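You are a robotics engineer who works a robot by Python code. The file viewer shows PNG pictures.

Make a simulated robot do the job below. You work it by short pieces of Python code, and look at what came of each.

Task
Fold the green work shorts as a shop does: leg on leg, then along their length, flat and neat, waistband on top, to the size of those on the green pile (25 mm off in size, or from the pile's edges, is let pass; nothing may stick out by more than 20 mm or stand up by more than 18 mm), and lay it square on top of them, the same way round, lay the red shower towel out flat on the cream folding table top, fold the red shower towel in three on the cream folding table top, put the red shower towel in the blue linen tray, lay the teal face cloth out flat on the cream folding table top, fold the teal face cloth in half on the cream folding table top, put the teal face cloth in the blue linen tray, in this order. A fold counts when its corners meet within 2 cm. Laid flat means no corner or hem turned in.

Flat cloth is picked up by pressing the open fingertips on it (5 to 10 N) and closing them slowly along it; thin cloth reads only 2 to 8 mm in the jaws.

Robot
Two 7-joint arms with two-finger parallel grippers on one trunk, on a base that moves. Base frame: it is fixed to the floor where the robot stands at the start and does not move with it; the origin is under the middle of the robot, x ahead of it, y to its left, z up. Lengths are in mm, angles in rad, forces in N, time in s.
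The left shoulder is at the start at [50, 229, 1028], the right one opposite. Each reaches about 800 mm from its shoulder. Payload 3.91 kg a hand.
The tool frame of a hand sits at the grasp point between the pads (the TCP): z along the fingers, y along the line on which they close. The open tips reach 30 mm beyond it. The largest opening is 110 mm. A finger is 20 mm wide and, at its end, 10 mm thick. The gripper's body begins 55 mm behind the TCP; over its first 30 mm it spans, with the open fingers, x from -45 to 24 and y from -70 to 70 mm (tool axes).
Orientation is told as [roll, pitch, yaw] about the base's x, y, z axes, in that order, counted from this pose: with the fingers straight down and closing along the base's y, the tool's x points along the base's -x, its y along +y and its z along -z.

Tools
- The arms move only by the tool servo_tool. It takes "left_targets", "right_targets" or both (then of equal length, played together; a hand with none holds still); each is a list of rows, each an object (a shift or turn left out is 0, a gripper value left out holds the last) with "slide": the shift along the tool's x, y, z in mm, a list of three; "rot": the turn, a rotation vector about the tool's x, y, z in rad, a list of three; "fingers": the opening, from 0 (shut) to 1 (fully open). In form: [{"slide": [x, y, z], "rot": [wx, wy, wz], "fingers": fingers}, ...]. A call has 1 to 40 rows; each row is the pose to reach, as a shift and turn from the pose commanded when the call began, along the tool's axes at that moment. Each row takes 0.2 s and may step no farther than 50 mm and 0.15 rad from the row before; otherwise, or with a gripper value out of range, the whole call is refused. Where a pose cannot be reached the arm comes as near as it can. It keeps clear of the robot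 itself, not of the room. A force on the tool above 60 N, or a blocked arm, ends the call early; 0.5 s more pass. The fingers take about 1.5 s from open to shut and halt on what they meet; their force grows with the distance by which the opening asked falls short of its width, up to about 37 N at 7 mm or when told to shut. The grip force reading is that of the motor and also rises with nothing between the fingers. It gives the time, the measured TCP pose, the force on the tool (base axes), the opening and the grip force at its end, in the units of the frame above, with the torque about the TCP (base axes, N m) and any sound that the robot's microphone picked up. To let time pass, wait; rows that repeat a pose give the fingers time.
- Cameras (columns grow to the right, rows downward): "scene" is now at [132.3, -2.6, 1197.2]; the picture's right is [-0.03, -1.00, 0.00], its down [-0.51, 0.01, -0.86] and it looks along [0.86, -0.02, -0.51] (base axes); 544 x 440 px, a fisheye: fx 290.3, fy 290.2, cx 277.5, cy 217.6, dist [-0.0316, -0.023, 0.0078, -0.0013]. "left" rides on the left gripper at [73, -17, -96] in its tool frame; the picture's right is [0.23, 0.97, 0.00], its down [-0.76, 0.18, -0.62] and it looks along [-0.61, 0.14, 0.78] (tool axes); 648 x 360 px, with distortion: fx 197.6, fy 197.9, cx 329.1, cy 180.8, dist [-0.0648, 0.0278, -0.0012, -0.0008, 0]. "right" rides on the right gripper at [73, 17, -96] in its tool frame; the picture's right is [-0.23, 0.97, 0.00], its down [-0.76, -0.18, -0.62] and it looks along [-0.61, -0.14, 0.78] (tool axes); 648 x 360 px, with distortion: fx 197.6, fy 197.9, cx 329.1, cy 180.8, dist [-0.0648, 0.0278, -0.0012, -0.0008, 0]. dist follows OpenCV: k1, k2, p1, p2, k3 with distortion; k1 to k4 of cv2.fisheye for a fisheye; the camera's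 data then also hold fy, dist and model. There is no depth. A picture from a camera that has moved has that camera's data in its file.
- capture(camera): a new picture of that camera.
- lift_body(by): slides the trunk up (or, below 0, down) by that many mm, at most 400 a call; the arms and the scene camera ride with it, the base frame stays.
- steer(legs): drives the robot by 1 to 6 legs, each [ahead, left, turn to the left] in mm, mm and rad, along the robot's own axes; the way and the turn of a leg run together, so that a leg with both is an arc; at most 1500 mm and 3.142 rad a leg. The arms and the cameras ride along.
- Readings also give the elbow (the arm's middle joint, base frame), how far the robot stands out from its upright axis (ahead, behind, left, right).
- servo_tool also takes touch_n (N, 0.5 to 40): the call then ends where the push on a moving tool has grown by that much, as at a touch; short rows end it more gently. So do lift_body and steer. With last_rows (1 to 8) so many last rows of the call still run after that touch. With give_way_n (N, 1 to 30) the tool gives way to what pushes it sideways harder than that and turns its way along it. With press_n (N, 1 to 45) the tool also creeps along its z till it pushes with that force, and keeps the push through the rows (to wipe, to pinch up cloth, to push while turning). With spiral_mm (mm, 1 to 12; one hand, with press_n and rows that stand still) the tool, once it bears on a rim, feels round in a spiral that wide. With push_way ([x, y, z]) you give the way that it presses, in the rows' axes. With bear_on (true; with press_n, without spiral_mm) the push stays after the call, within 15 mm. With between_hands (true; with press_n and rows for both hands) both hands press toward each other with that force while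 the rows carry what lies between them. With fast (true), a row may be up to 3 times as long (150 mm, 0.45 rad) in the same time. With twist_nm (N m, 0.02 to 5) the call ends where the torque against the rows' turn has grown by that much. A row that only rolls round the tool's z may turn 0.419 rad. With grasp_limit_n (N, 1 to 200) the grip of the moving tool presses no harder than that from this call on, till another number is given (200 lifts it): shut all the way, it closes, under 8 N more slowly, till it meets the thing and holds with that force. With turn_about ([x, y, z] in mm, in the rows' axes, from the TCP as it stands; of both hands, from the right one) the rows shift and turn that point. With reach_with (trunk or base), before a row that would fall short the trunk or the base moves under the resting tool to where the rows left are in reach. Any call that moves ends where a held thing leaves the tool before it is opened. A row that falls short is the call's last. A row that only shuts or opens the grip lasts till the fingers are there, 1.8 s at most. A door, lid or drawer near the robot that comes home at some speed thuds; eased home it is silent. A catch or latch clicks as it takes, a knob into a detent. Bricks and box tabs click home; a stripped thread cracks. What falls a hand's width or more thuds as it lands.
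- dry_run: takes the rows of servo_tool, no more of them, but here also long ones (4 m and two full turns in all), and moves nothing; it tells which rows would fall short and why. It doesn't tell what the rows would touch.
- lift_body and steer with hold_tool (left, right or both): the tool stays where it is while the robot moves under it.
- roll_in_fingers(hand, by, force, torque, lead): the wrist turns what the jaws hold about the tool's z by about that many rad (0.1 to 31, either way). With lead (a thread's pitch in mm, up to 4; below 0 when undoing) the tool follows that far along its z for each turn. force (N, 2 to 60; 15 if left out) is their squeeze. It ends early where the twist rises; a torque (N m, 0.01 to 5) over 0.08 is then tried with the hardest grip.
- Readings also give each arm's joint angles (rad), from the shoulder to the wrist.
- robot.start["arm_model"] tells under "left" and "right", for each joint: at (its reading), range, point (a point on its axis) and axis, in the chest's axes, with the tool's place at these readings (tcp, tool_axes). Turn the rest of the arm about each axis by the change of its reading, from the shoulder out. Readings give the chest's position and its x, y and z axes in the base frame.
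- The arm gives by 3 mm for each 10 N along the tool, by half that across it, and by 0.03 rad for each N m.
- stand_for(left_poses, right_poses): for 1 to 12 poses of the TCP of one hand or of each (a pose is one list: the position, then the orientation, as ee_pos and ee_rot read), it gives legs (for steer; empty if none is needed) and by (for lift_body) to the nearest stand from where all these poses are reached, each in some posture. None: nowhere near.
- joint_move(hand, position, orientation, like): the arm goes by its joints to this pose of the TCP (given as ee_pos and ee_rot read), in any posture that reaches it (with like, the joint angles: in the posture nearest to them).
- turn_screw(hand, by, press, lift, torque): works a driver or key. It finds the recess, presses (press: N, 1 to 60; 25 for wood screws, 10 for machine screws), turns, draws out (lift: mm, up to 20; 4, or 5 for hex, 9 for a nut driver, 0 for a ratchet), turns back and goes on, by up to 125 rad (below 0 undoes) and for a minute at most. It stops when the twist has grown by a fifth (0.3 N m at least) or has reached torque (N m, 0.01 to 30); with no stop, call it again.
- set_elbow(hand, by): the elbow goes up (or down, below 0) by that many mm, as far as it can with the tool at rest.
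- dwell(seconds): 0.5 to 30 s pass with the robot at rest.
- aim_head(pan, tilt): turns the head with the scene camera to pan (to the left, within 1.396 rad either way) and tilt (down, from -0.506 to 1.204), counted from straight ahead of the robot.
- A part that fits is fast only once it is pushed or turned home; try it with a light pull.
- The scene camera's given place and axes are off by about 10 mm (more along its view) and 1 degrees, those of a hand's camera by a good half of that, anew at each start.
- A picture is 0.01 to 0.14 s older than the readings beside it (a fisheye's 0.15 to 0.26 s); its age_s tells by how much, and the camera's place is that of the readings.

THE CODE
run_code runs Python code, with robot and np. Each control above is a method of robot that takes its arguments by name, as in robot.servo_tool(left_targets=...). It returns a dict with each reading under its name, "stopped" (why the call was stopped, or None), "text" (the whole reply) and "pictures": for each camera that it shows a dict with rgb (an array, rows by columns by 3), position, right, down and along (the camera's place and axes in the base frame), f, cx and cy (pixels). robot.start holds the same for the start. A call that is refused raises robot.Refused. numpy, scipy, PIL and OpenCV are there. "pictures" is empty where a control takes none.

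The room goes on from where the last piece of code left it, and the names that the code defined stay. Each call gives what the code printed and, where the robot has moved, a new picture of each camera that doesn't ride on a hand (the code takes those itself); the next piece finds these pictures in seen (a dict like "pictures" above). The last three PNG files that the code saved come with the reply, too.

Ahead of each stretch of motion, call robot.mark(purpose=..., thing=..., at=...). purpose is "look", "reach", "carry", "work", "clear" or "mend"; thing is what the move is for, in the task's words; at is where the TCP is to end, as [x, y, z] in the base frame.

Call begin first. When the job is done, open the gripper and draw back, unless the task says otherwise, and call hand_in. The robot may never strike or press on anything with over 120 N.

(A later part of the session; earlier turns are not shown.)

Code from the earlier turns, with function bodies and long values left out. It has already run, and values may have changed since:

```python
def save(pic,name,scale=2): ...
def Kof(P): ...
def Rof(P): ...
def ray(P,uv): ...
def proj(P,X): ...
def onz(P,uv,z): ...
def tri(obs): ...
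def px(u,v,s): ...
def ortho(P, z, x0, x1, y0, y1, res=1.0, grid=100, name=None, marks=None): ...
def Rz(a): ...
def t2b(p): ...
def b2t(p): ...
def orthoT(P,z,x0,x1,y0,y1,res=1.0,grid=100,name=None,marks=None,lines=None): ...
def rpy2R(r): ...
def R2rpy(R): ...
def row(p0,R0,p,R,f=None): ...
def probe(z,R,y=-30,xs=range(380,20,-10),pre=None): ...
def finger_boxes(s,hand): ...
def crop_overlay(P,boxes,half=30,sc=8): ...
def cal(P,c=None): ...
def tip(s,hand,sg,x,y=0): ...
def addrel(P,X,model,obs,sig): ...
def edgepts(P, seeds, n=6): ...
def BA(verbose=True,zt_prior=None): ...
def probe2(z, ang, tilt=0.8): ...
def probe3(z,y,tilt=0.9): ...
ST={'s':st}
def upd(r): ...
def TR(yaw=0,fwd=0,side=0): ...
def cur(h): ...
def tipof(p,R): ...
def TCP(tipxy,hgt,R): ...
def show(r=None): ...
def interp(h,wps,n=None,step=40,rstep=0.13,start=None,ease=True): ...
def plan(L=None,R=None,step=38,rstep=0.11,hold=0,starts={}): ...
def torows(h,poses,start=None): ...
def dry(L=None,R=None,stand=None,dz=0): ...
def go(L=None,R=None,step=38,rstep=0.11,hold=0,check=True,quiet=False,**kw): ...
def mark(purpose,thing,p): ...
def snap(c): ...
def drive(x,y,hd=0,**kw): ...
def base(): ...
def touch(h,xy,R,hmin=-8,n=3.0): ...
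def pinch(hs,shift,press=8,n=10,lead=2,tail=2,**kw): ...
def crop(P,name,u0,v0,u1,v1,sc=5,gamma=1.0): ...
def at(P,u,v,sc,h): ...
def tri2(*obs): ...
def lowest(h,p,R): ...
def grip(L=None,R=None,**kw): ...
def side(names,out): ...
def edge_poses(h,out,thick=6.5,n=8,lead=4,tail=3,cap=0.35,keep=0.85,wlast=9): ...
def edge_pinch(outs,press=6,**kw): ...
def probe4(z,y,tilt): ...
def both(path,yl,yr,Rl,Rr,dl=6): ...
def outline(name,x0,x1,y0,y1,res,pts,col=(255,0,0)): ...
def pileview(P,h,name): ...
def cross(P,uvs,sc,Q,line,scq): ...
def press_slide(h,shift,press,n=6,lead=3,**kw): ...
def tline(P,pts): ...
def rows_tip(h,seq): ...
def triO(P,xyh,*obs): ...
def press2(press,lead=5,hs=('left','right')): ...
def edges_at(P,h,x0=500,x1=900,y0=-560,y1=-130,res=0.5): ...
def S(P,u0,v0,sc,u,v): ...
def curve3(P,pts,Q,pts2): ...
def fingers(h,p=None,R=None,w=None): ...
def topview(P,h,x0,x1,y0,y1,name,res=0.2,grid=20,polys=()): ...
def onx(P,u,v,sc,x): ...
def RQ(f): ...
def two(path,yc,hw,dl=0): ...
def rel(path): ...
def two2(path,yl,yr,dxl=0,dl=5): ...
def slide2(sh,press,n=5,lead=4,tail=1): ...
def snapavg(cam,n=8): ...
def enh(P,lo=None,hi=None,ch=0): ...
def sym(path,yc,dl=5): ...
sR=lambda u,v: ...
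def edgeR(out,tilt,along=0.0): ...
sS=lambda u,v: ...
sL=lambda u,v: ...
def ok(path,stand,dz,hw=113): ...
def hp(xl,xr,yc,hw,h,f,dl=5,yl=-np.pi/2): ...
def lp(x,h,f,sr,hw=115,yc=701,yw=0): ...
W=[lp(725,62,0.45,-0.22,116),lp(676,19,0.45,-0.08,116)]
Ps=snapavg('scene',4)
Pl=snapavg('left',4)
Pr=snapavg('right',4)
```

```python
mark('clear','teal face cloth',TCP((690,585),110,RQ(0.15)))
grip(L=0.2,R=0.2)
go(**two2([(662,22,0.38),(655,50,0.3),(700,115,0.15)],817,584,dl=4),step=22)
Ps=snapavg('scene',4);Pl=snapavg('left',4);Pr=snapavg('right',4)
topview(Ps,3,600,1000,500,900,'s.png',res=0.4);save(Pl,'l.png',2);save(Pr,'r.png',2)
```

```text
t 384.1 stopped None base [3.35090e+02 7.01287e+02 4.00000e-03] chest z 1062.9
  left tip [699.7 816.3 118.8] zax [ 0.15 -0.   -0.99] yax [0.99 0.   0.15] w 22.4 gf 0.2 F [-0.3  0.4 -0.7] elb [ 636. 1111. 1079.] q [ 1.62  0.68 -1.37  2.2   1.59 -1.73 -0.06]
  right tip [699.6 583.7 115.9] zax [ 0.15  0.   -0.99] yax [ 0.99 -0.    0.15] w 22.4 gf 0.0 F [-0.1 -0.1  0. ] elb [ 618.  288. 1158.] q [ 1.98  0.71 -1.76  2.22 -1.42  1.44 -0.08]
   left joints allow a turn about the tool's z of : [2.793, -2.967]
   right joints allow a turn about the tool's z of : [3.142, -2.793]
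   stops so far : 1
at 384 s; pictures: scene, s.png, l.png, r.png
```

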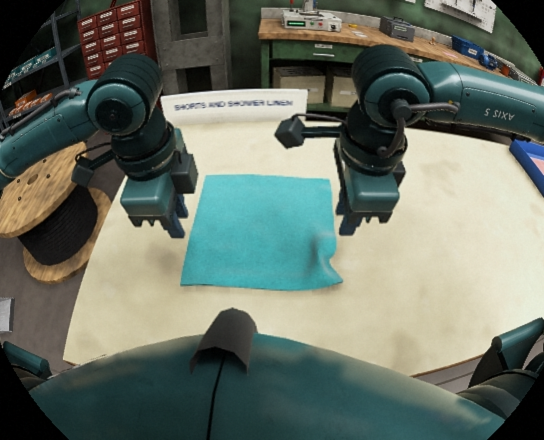

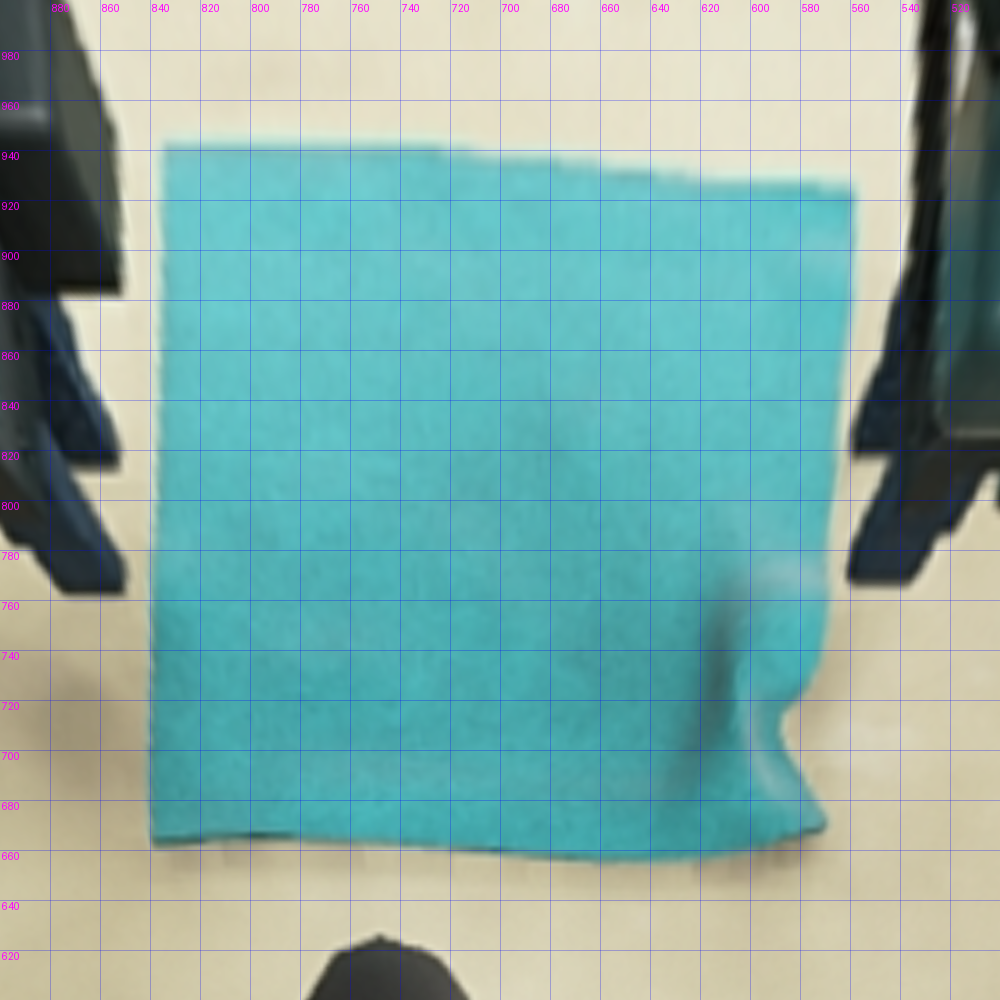

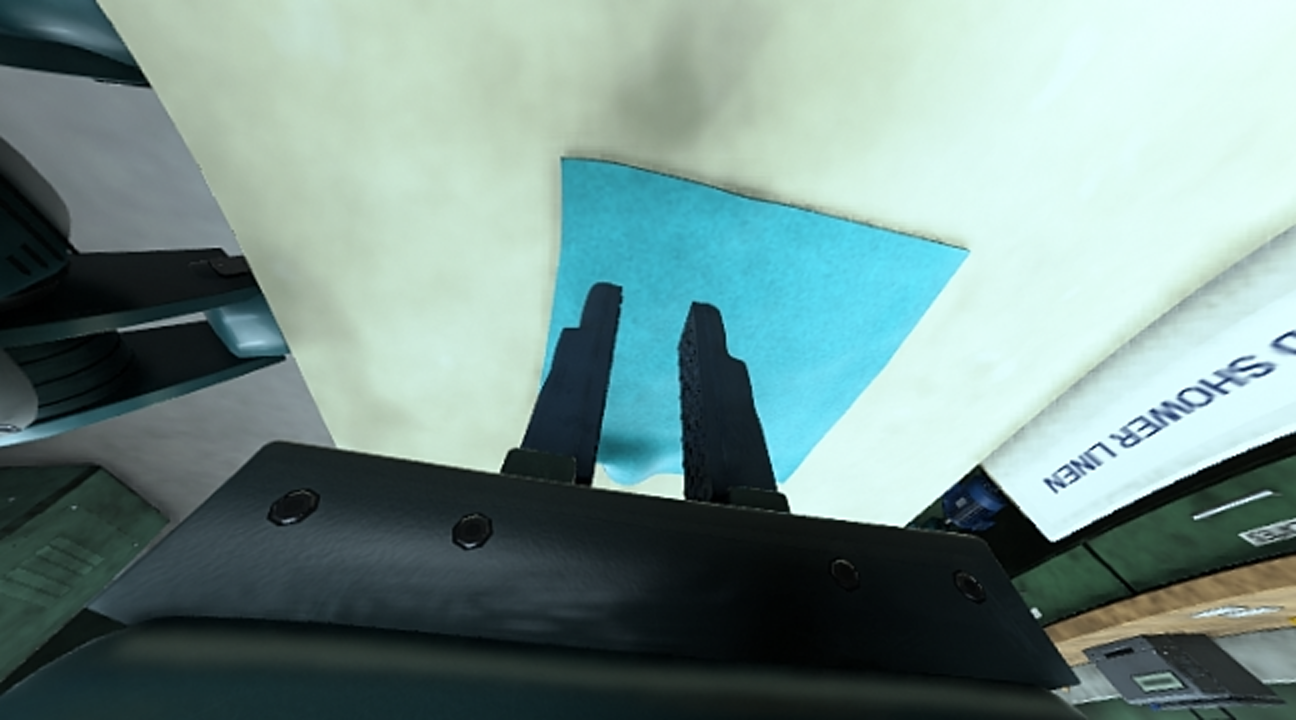

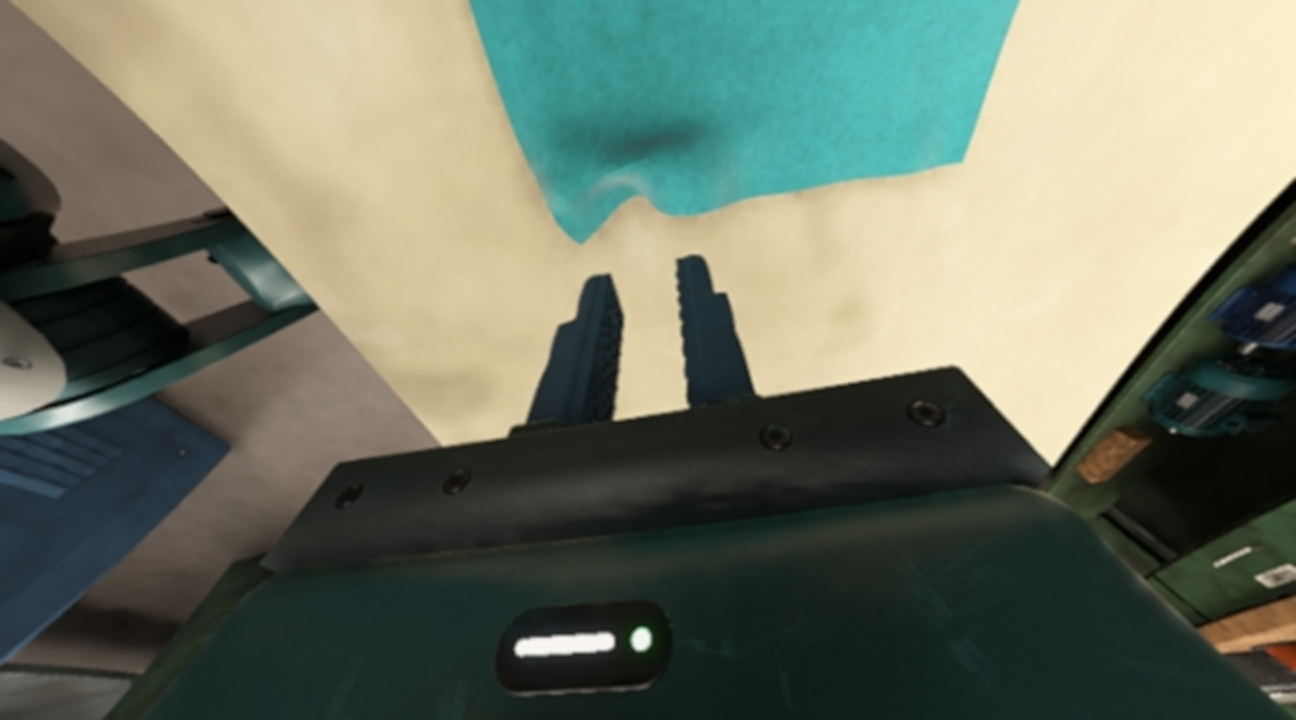

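```python
Ps=snapavg('scene',8);Pr=snapavg('right',8)
crop(Ps,'s.png',290,220,360,300,12);crop(Pr,'r.png',250,50,390,140,8)
topview(Pr,4,630,820,530,680,'l.png',res=0.2,grid=10)
```

```text
at 384 s; pictures: s.png, r.png, l.png
```

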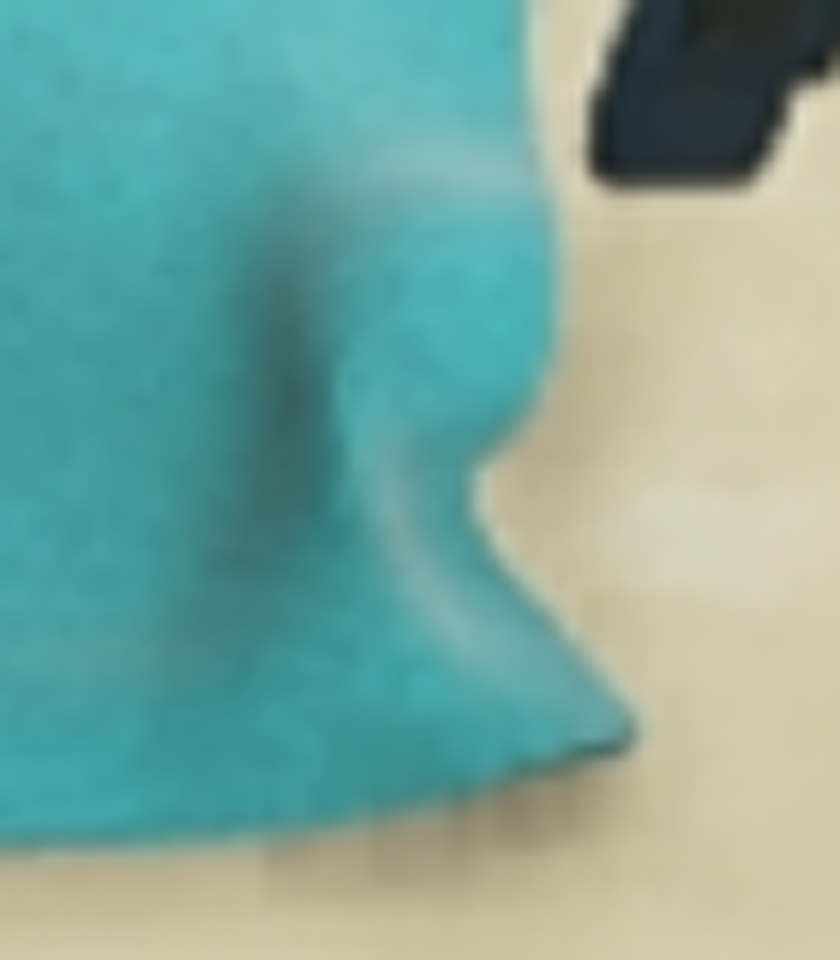

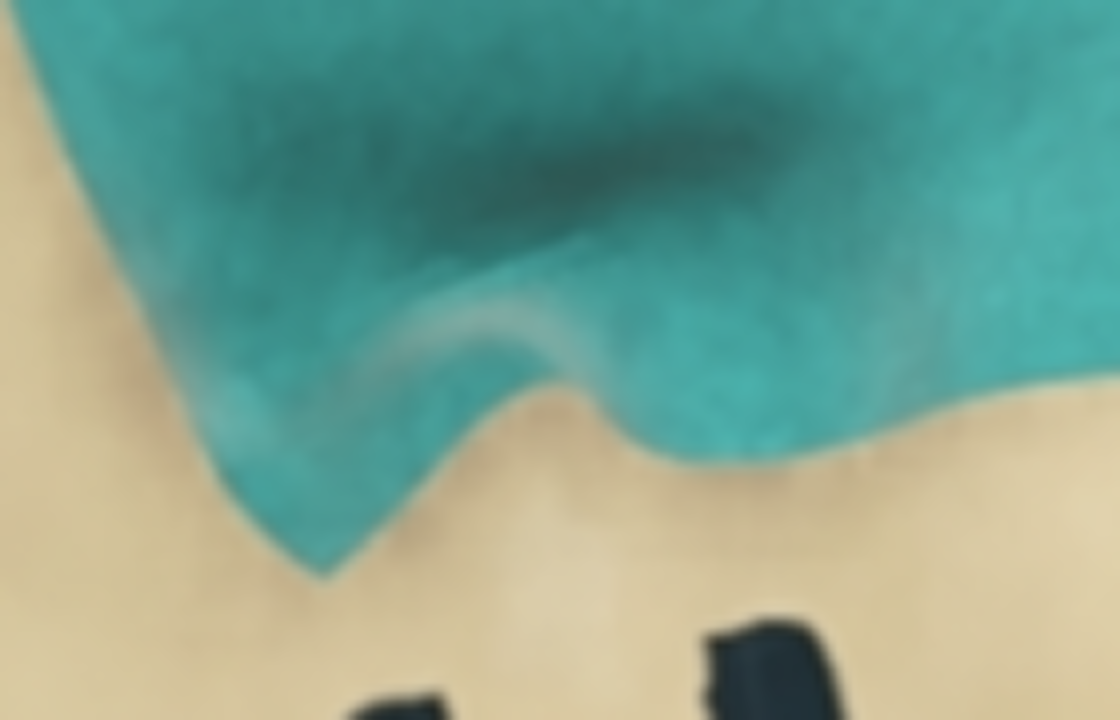

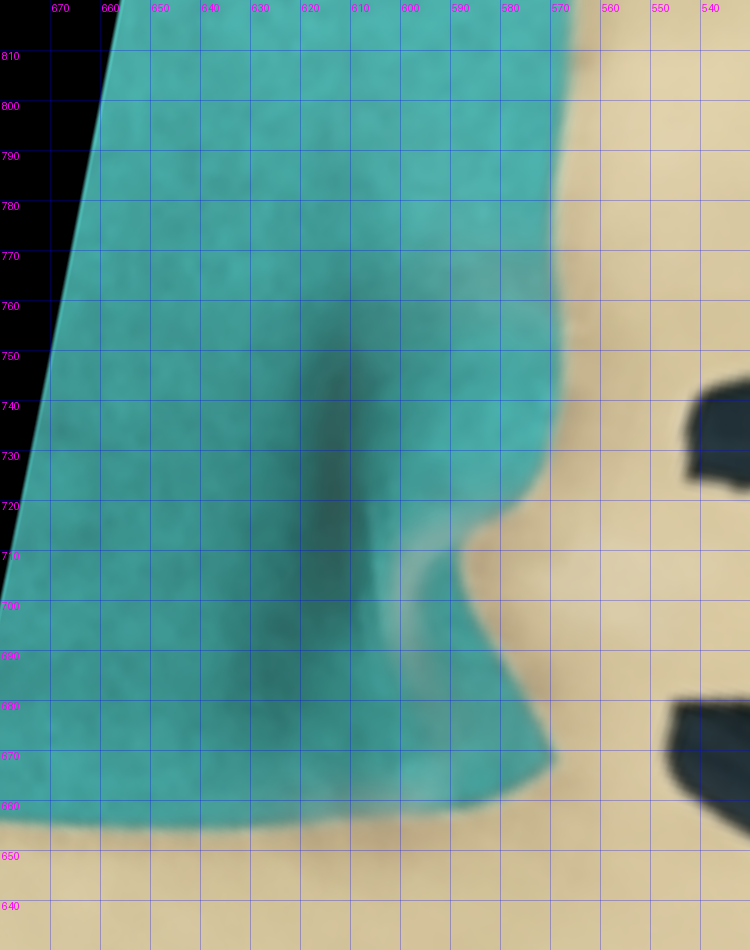

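```python
R0_=RQ(0.03)
mark('work','teal face cloth',TCP((654,578),4,R0_))
go(R=[(TCP((678,587),45,R0_),R0_,0.02),(TCP((673,586),9,R0_),R0_,0.02)],step=20,quiet=True)
press_slide('right',(-19,-8,0),7,n=6,lead=4)
Ps=snapavg('scene',4);Pr=snapavg('right',4)
topview(Ps,3,600,1000,500,900,'s.png',res=0.4);save(Pr,'r.png',2)
```

```text
t 388.4 stopped None base [3.35158e+02 7.01641e+02 4.00000e-03] chest z 1063.1
  left tip [699.7 816.7 118.4] zax [ 0.15 -0.   -0.99] yax [0.99 0.   0.15] w 22.4 gf 0.1 F [-0.7  0.6 -0.7] elb [ 636. 1111. 1079.] q [ 1.62  0.68 -1.37  2.2   1.59 -1.73 -0.06]
  right tip [657.2 580.1   5.9] zax [ 0.04  0.   -1.  ] yax [ 1.   -0.    0.04] w 1.9 gf 0.2 F [4.9 2.5 6.5] elb [ 635.  292. 1108.] q [ 1.78  0.69 -1.95  2.3  -1.66  1.28  0.04]
   right joints allow a turn about the tool's z of : [2.967, -2.967]
   stops so far : 1
at 388 s; pictures: scene, s.png, r.png
```

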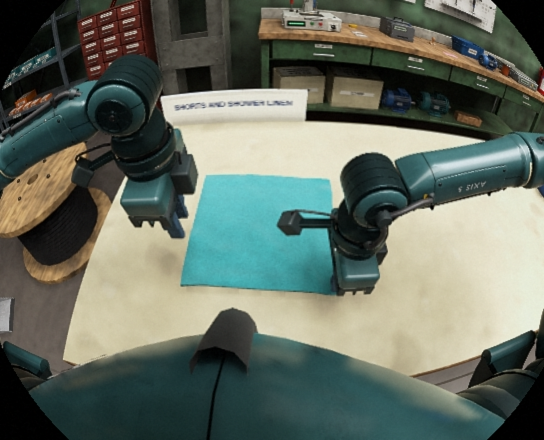

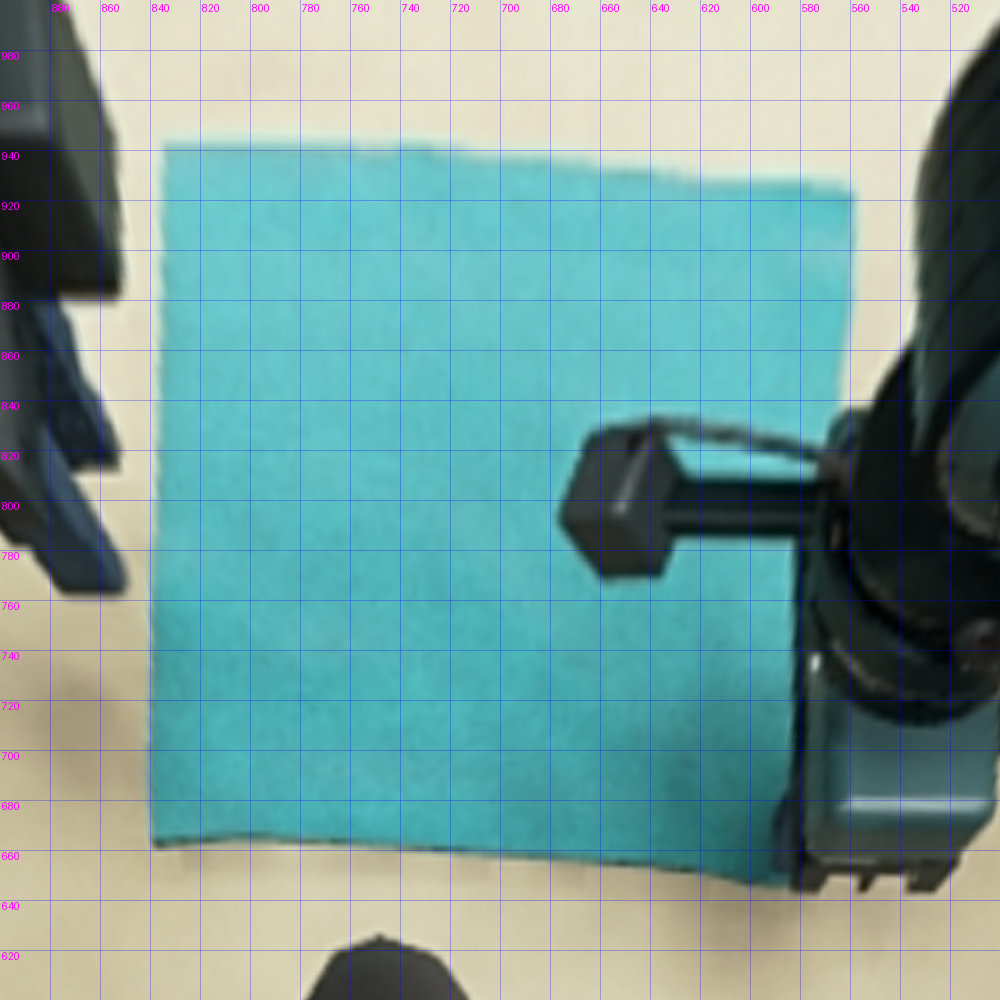

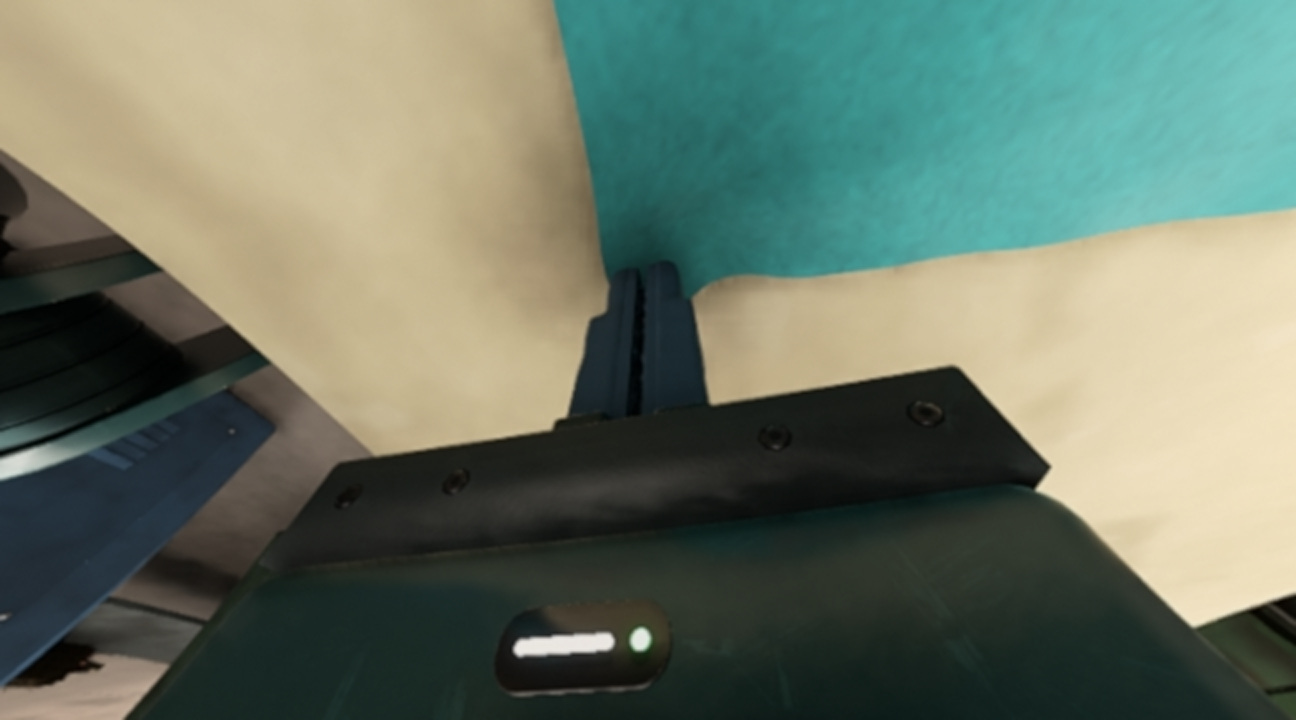

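```python
Rf=RQ(0.0)
mark('reach','teal face cloth',TCP((880,577),110,Rf))
go(R=[(TCP((660,580),50,RQ(0.03)),RQ(0.03),0.02),(TCP((740,578),115,Rf),Rf,0.2),(TCP((860,577),115,Rf),Rf,0.3)],
   L=[(TCP((705,817),119,RQ(0.14)),RQ(0.14),0.2),(TCP((770,817),119,Rf),Rf,0.24),(TCP((875,817),119,Rf),Rf,0.3)],step=36)
upd(robot.dwell(seconds=1.5))
Ps=snapavg('scene',6);Pl=snapavg('left',4);Pr=snapavg('right',4)
topview(Ps,3,600,1000,500,900,'s.png',res=0.4);save(Pl,'l.png',2);save(Pr,'r.png',2)
```

```text
t 390.6 stopped None base [3.34959e+02 7.01340e+02 4.00000e-03] chest z 1063.0
  left tip [874.6 816.2 119. ] zax [-0.  0. -1.] yax [ 1.   -0.01 -0.  ] w 31.4 gf 0.1 F [-0.4  0.6 -0.3] elb [ 676. 1034. 1082.] q [ 1.62  0.4  -1.42  1.3   1.58 -1.75 -0.68]
  right tip [858.3 575.8 109.9] zax [-0.01 -0.01 -1.  ] yax [ 1.   -0.   -0.01] w 33.6 gf 0.1 F [0.1 0.  0.2] elb [ 663.  350. 1134.] q [ 1.84  0.48 -1.78  1.42 -1.32  1.54 -0.65]
   left joints allow a turn about the tool's z of : [2.269, -3.665]
   right joints allow a turn about the tool's z of : [3.84, -2.269]
   stops so far : 1
at 392 s; pictures: scene, s.png, l.png, r.png
```

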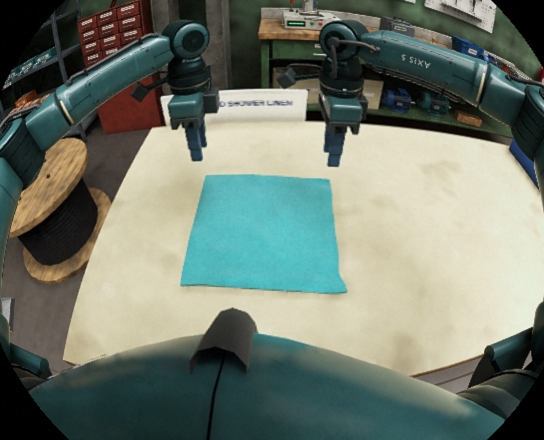

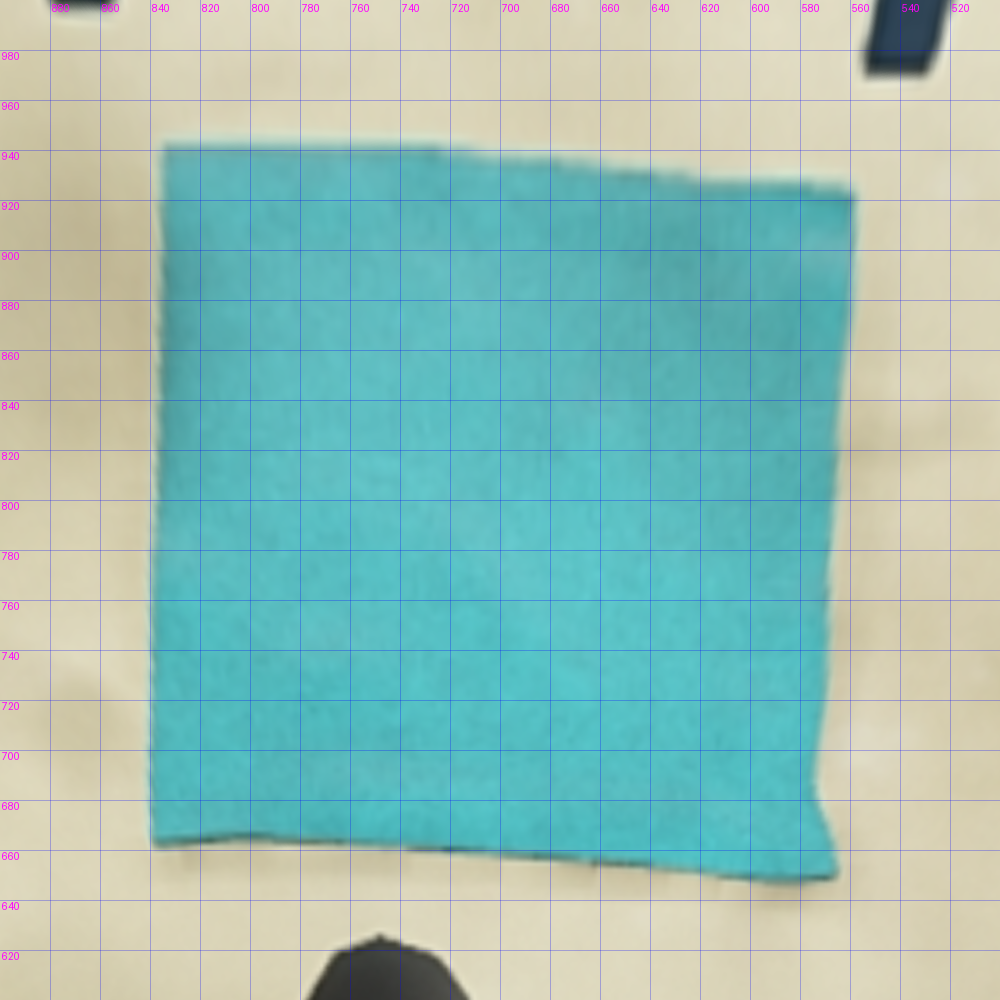

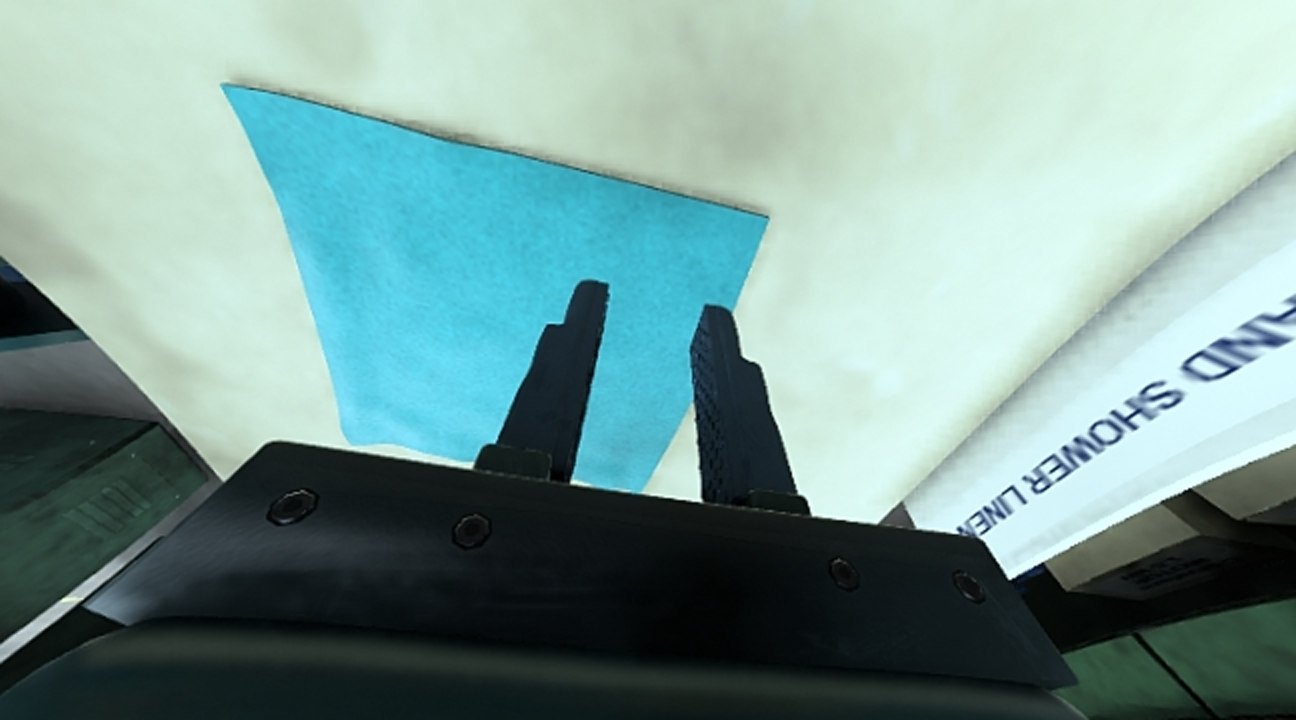

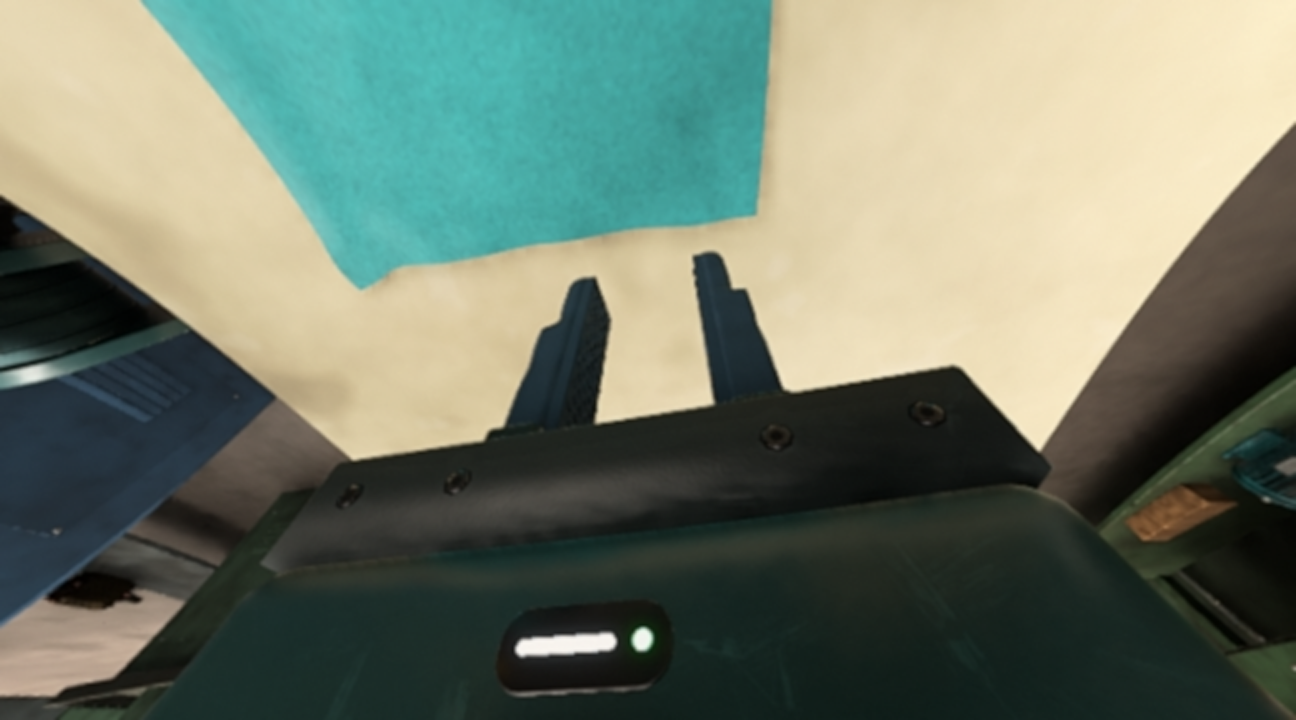

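```python
print('NR',tri2((Ps,693,584,2),(Pr,363,289,2)),tri2((Ps,693,584,2),(Pl,352,445,2)))
print('notch',tri2((Ps,677,548,2),(Pr,397,268,2)))
print('FR',tri2((Ps,660,359,2),(Pr,756,214,2)),'FL',tri2((Ps,412,350,2),(Pl,768,216,2)),'NL',tri2((Ps,361,569,2),(Pl,221,84,2)))
for nm,P,u,v in(('FL',Pl,768,216),('NL',Pl,221,84),('FR',Pr,756,214),('NR',Pr,363,289)): print(nm,at(P,u,v,2,4),at(P,u,v,2,8))
crop(Ps,'s.png',300,240,360,305,12);crop(Pr,'r.png',150,90,260,160,10);crop(Pl,'l.png',140,170,250,240,10)
```

```text
NR (array([6.506e+02, 5.636e+02, 6.000e-01]), [1.8, 1.8]) (array([649.5, 564.4,   9.2]), [4.5, 4.5])
notch (array([685. , 572.6,   1.8]), [2.0, 2.0])
FR (array([917.1, 557.2,   8.6]), [0.8, 0.8]) FL (array([938.4, 831.4,   7.5]), [1.6, 1.6]) NL (array([661.1, 834.2,   9.7]), [2.0, 2.0])
FL [940.6 829.1] [939.3 830.2]
NL [657. 831.] [660.6 832. ]
FR [918.1 554.6] [917.4 556.1]
NR [653.5 562.9] [657.3 564.3]
at 392 s; pictures: s.png, r.png, l.png
```

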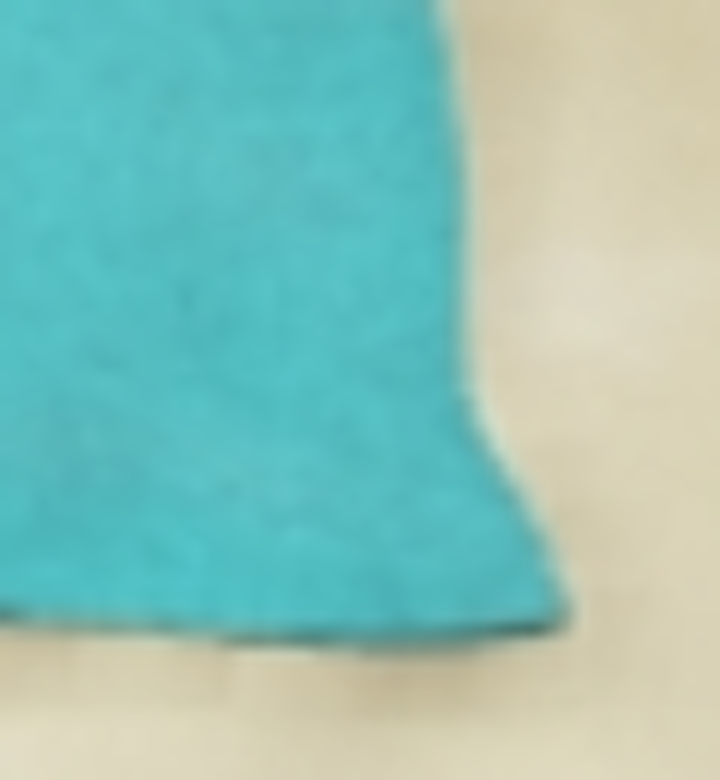

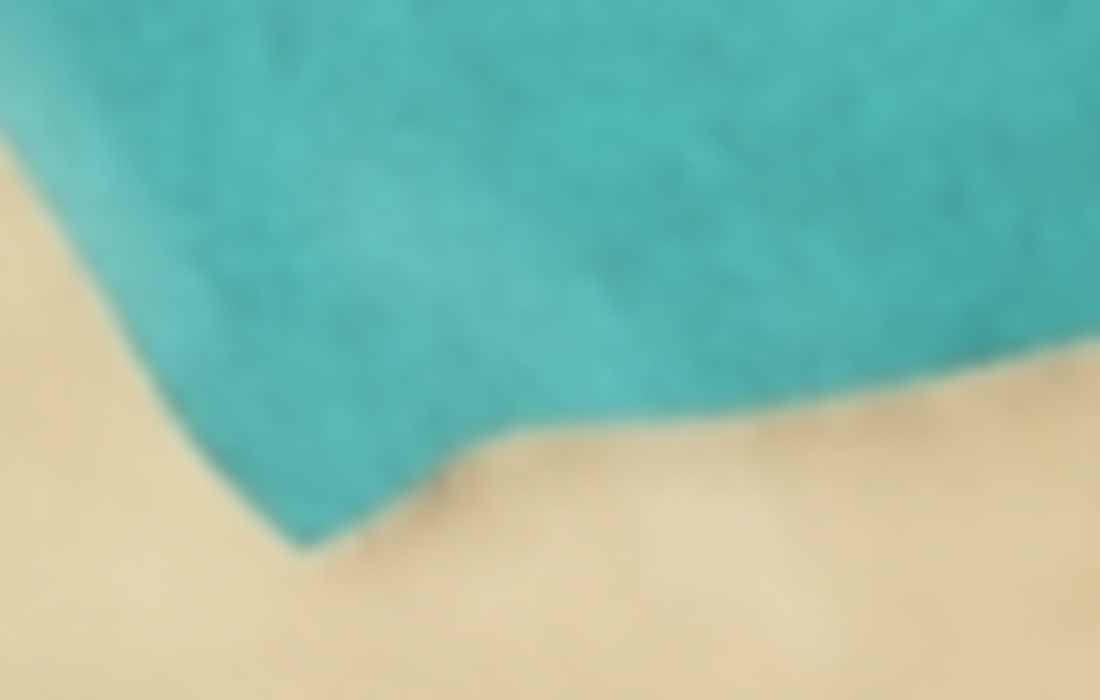

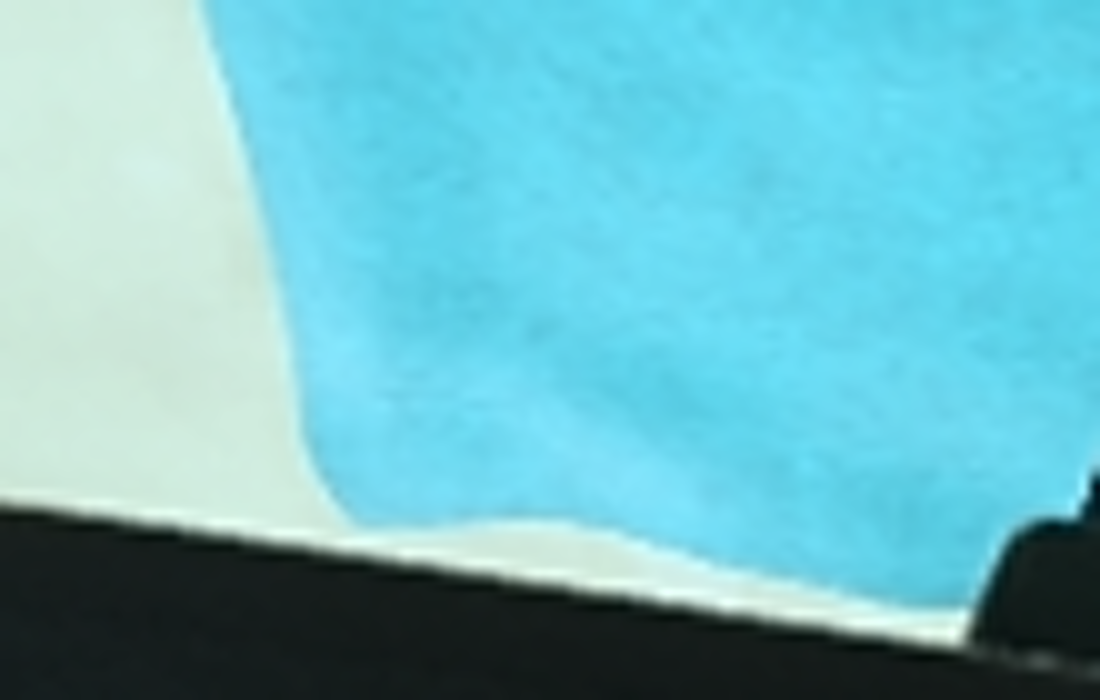

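```python
nF=np.array([0.997,-0.075]);nF/=np.linalg.norm(nF)
RF,yw=edgeR(nF,0.12);print(yw,RF[:,2].round(2))
mark('reach','teal face cloth',TCP((907,573),4,RF))
go(L=[(TCP((927,815),34,RF),RF,0.3)],R=[(TCP((907,573),30,RF),RF,0.3)],step=30)
Pl=snapavg('left',4);Pr=snapavg('right',4)
topview(Pl,8,870,980,770,870,'l.png',res=0.16,grid=10,polys=[q[:,:2] for q in fingers('left')])
topview(Pr,4,860,970,530,630,'r.png',res=0.16,grid=10,polys=[q[:,:2] for q in fingers('right')])
side(['l.png','r.png'],'s.png')
a={h+'_targets':torows(h,[(p-[0,0,26],R,f) for p,R,f in edge_poses(h,nF,thick=4.5,lead=1,cap=0.32)]) for h in('left','right')}
print(robot.dry_run(**a)['text'][:300])
```

```text
-1.6458805854232277 [-0.12  0.01 -0.99]
t 393.4 stopped None base [3.34998e+02 7.01248e+02 4.00000e-03] chest z 1062.8
  left tip [928.4 815.2  34.6] zax [-0.11  0.01 -0.99] yax [ 0.99 -0.07 -0.11] w 31.4 gf 0.1 F [-0.6  0.3 -0.3] elb [ 692.  962. 1046.] q [ 1.51  0.16 -1.47  0.75  1.52 -1.69 -1.06]
  right tip [906.4 573.2  29.5] zax [-0.12  0.01 -0.99] yax [ 0.99 -0.07 -0.12] w 33.6 gf 0.0 F [ 0.  -0.1 -0.2] elb [ 688.  401. 1084.] q [ 1.66  0.3  -1.83  0.99 -1.29  1.52 -0.84]
   left joints allow a turn about the tool's z of : [1.92, -4.014]
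   right joints allow a turn about the tool's z of : [4.014, -2.094]
   stops so far : 1
every row is in reach
at 393 s; pictures: scene, s.png
```

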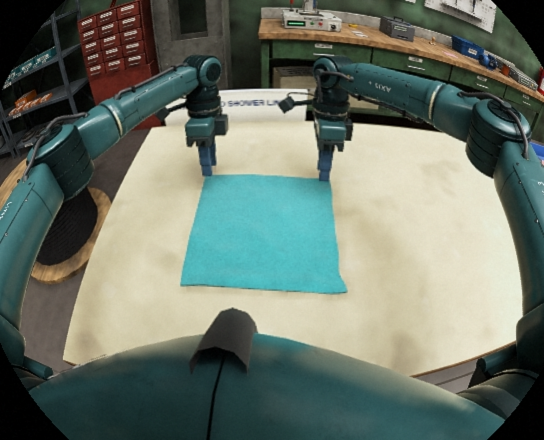

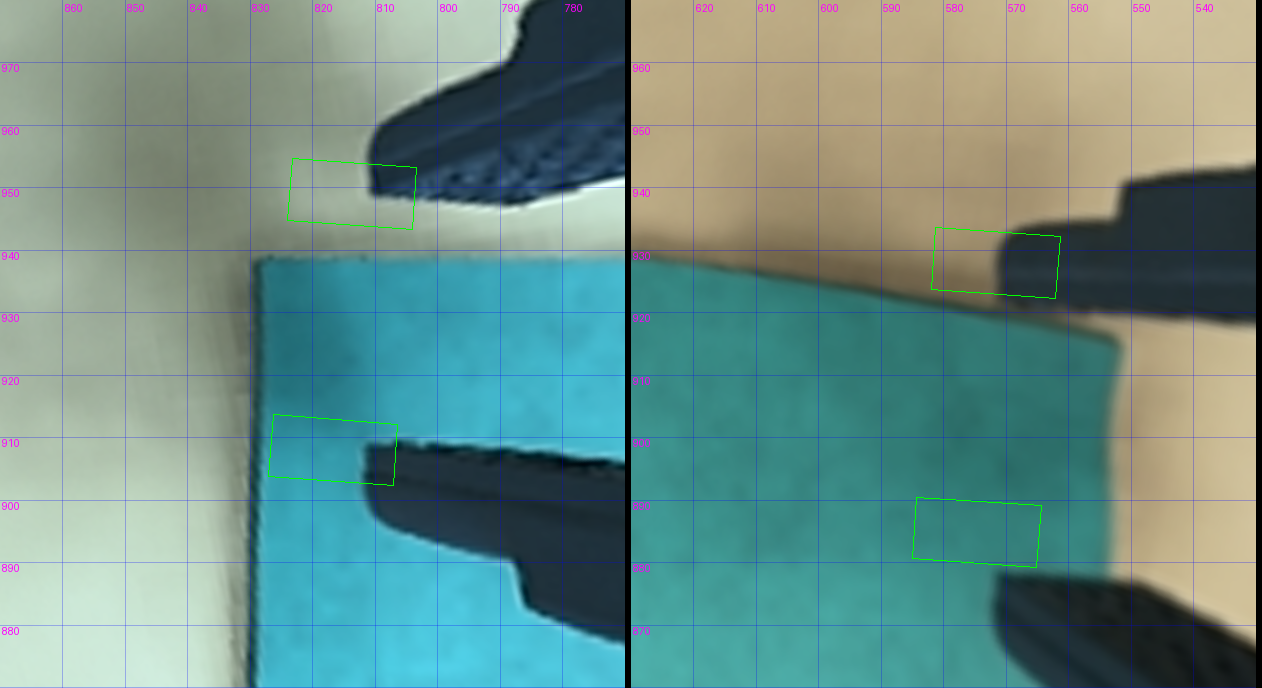

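```python
nL=np.array([1.0,-0.01]);nR=np.array([0.987,-0.16])
RL,_=edgeR(nL,0.12);RR,_=edgeR(nR,0.12)
go(L=[(TCP((927,813),13,RL),RL)],R=[(TCP((910,569),9,RR),RR)],step=12,quiet=True)
r=edge_pinch({'left':tuple(nL),'right':tuple(nR)},press=6.5,thick=4.5,lead=5,cap=0.32)
Pl=snapavg('left',4);Pr=snapavg('right',4);Ps=snapavg('scene',4)
crop(Pl,'l.png',240,60,440,220,3);crop(Pr,'r.png',230,60,430,220,3);side(['l.png','r.png'],'r.png')
topview(Ps,3,600,1000,500,900,'s.png',res=0.4)
```

```text
t 397.4 stopped None base [3.34251e+02 7.01476e+02 4.00000e-03] chest z 1062.7
  left tip [914.4 813.1  13. ] zax [-0.3   0.01 -0.95] yax [ 0.95 -0.01 -0.3 ] w 3.6 gf 37.2 F [3.2 0.4 8.1] elb [ 690.  883. 1039.] q [ 1.48 -0.1  -1.47  0.22  1.53 -1.8  -1.26]
  right tip [898.7 571.3   3.4] zax [-0.3   0.05 -0.95] yax [ 0.94 -0.15 -0.31] w 3.7 gf 24.0 F [ 3.2 -0.1  6.5] elb [ 695.  437. 1053.] q [ 1.56  0.19 -1.8   0.69 -1.2   1.66 -0.92]
   left hand out of reach, approached as far as the arm can : row 13 (row 13: the arm is stretched; short by 0.0 mm and 0.017 rad)
   left joints allow a turn about the tool's z of : [0.0, 0.0]
   right joints allow a turn about the tool's z of : [4.014, -2.094]
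   stops so far : 1
at 397 s; pictures: scene, s.png
```

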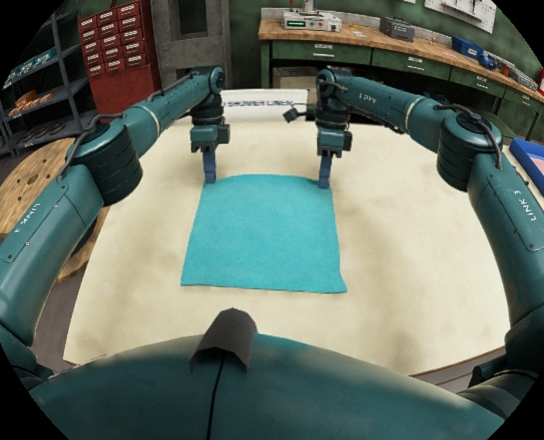

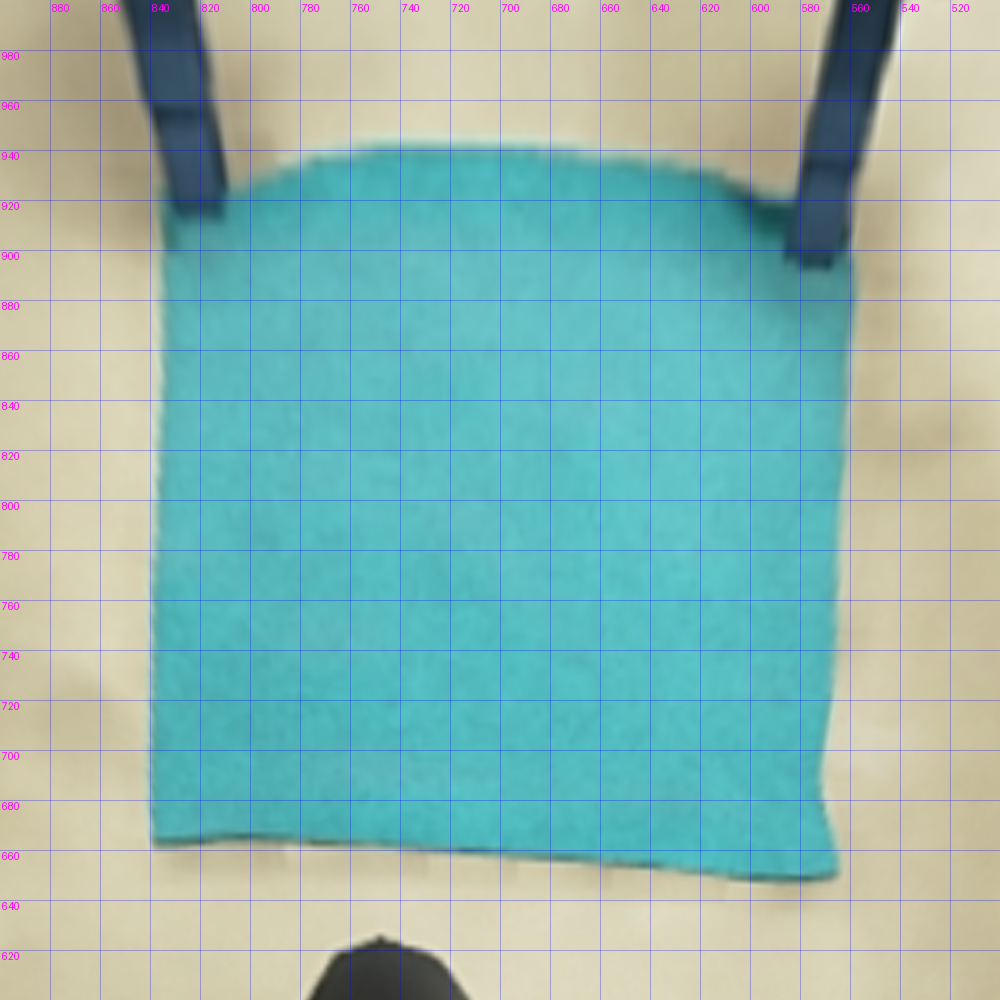

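```python
crop(Pl,'l.png',240,60,440,220,4);crop(Pr,'r.png',230,60,430,220,4)
print(ST['s']['right_gripper_width'],[ (k,v) for k,v in ST['s'].items() if 'grip' in k])
```

```text
3.7 [('left_gripper_width', 3.6), ('left_gripper_force', 37.2), ('right_gripper_width', 3.7), ('right_gripper_force', 24.0)]
at 397 s; pictures: l.png, r.png
```

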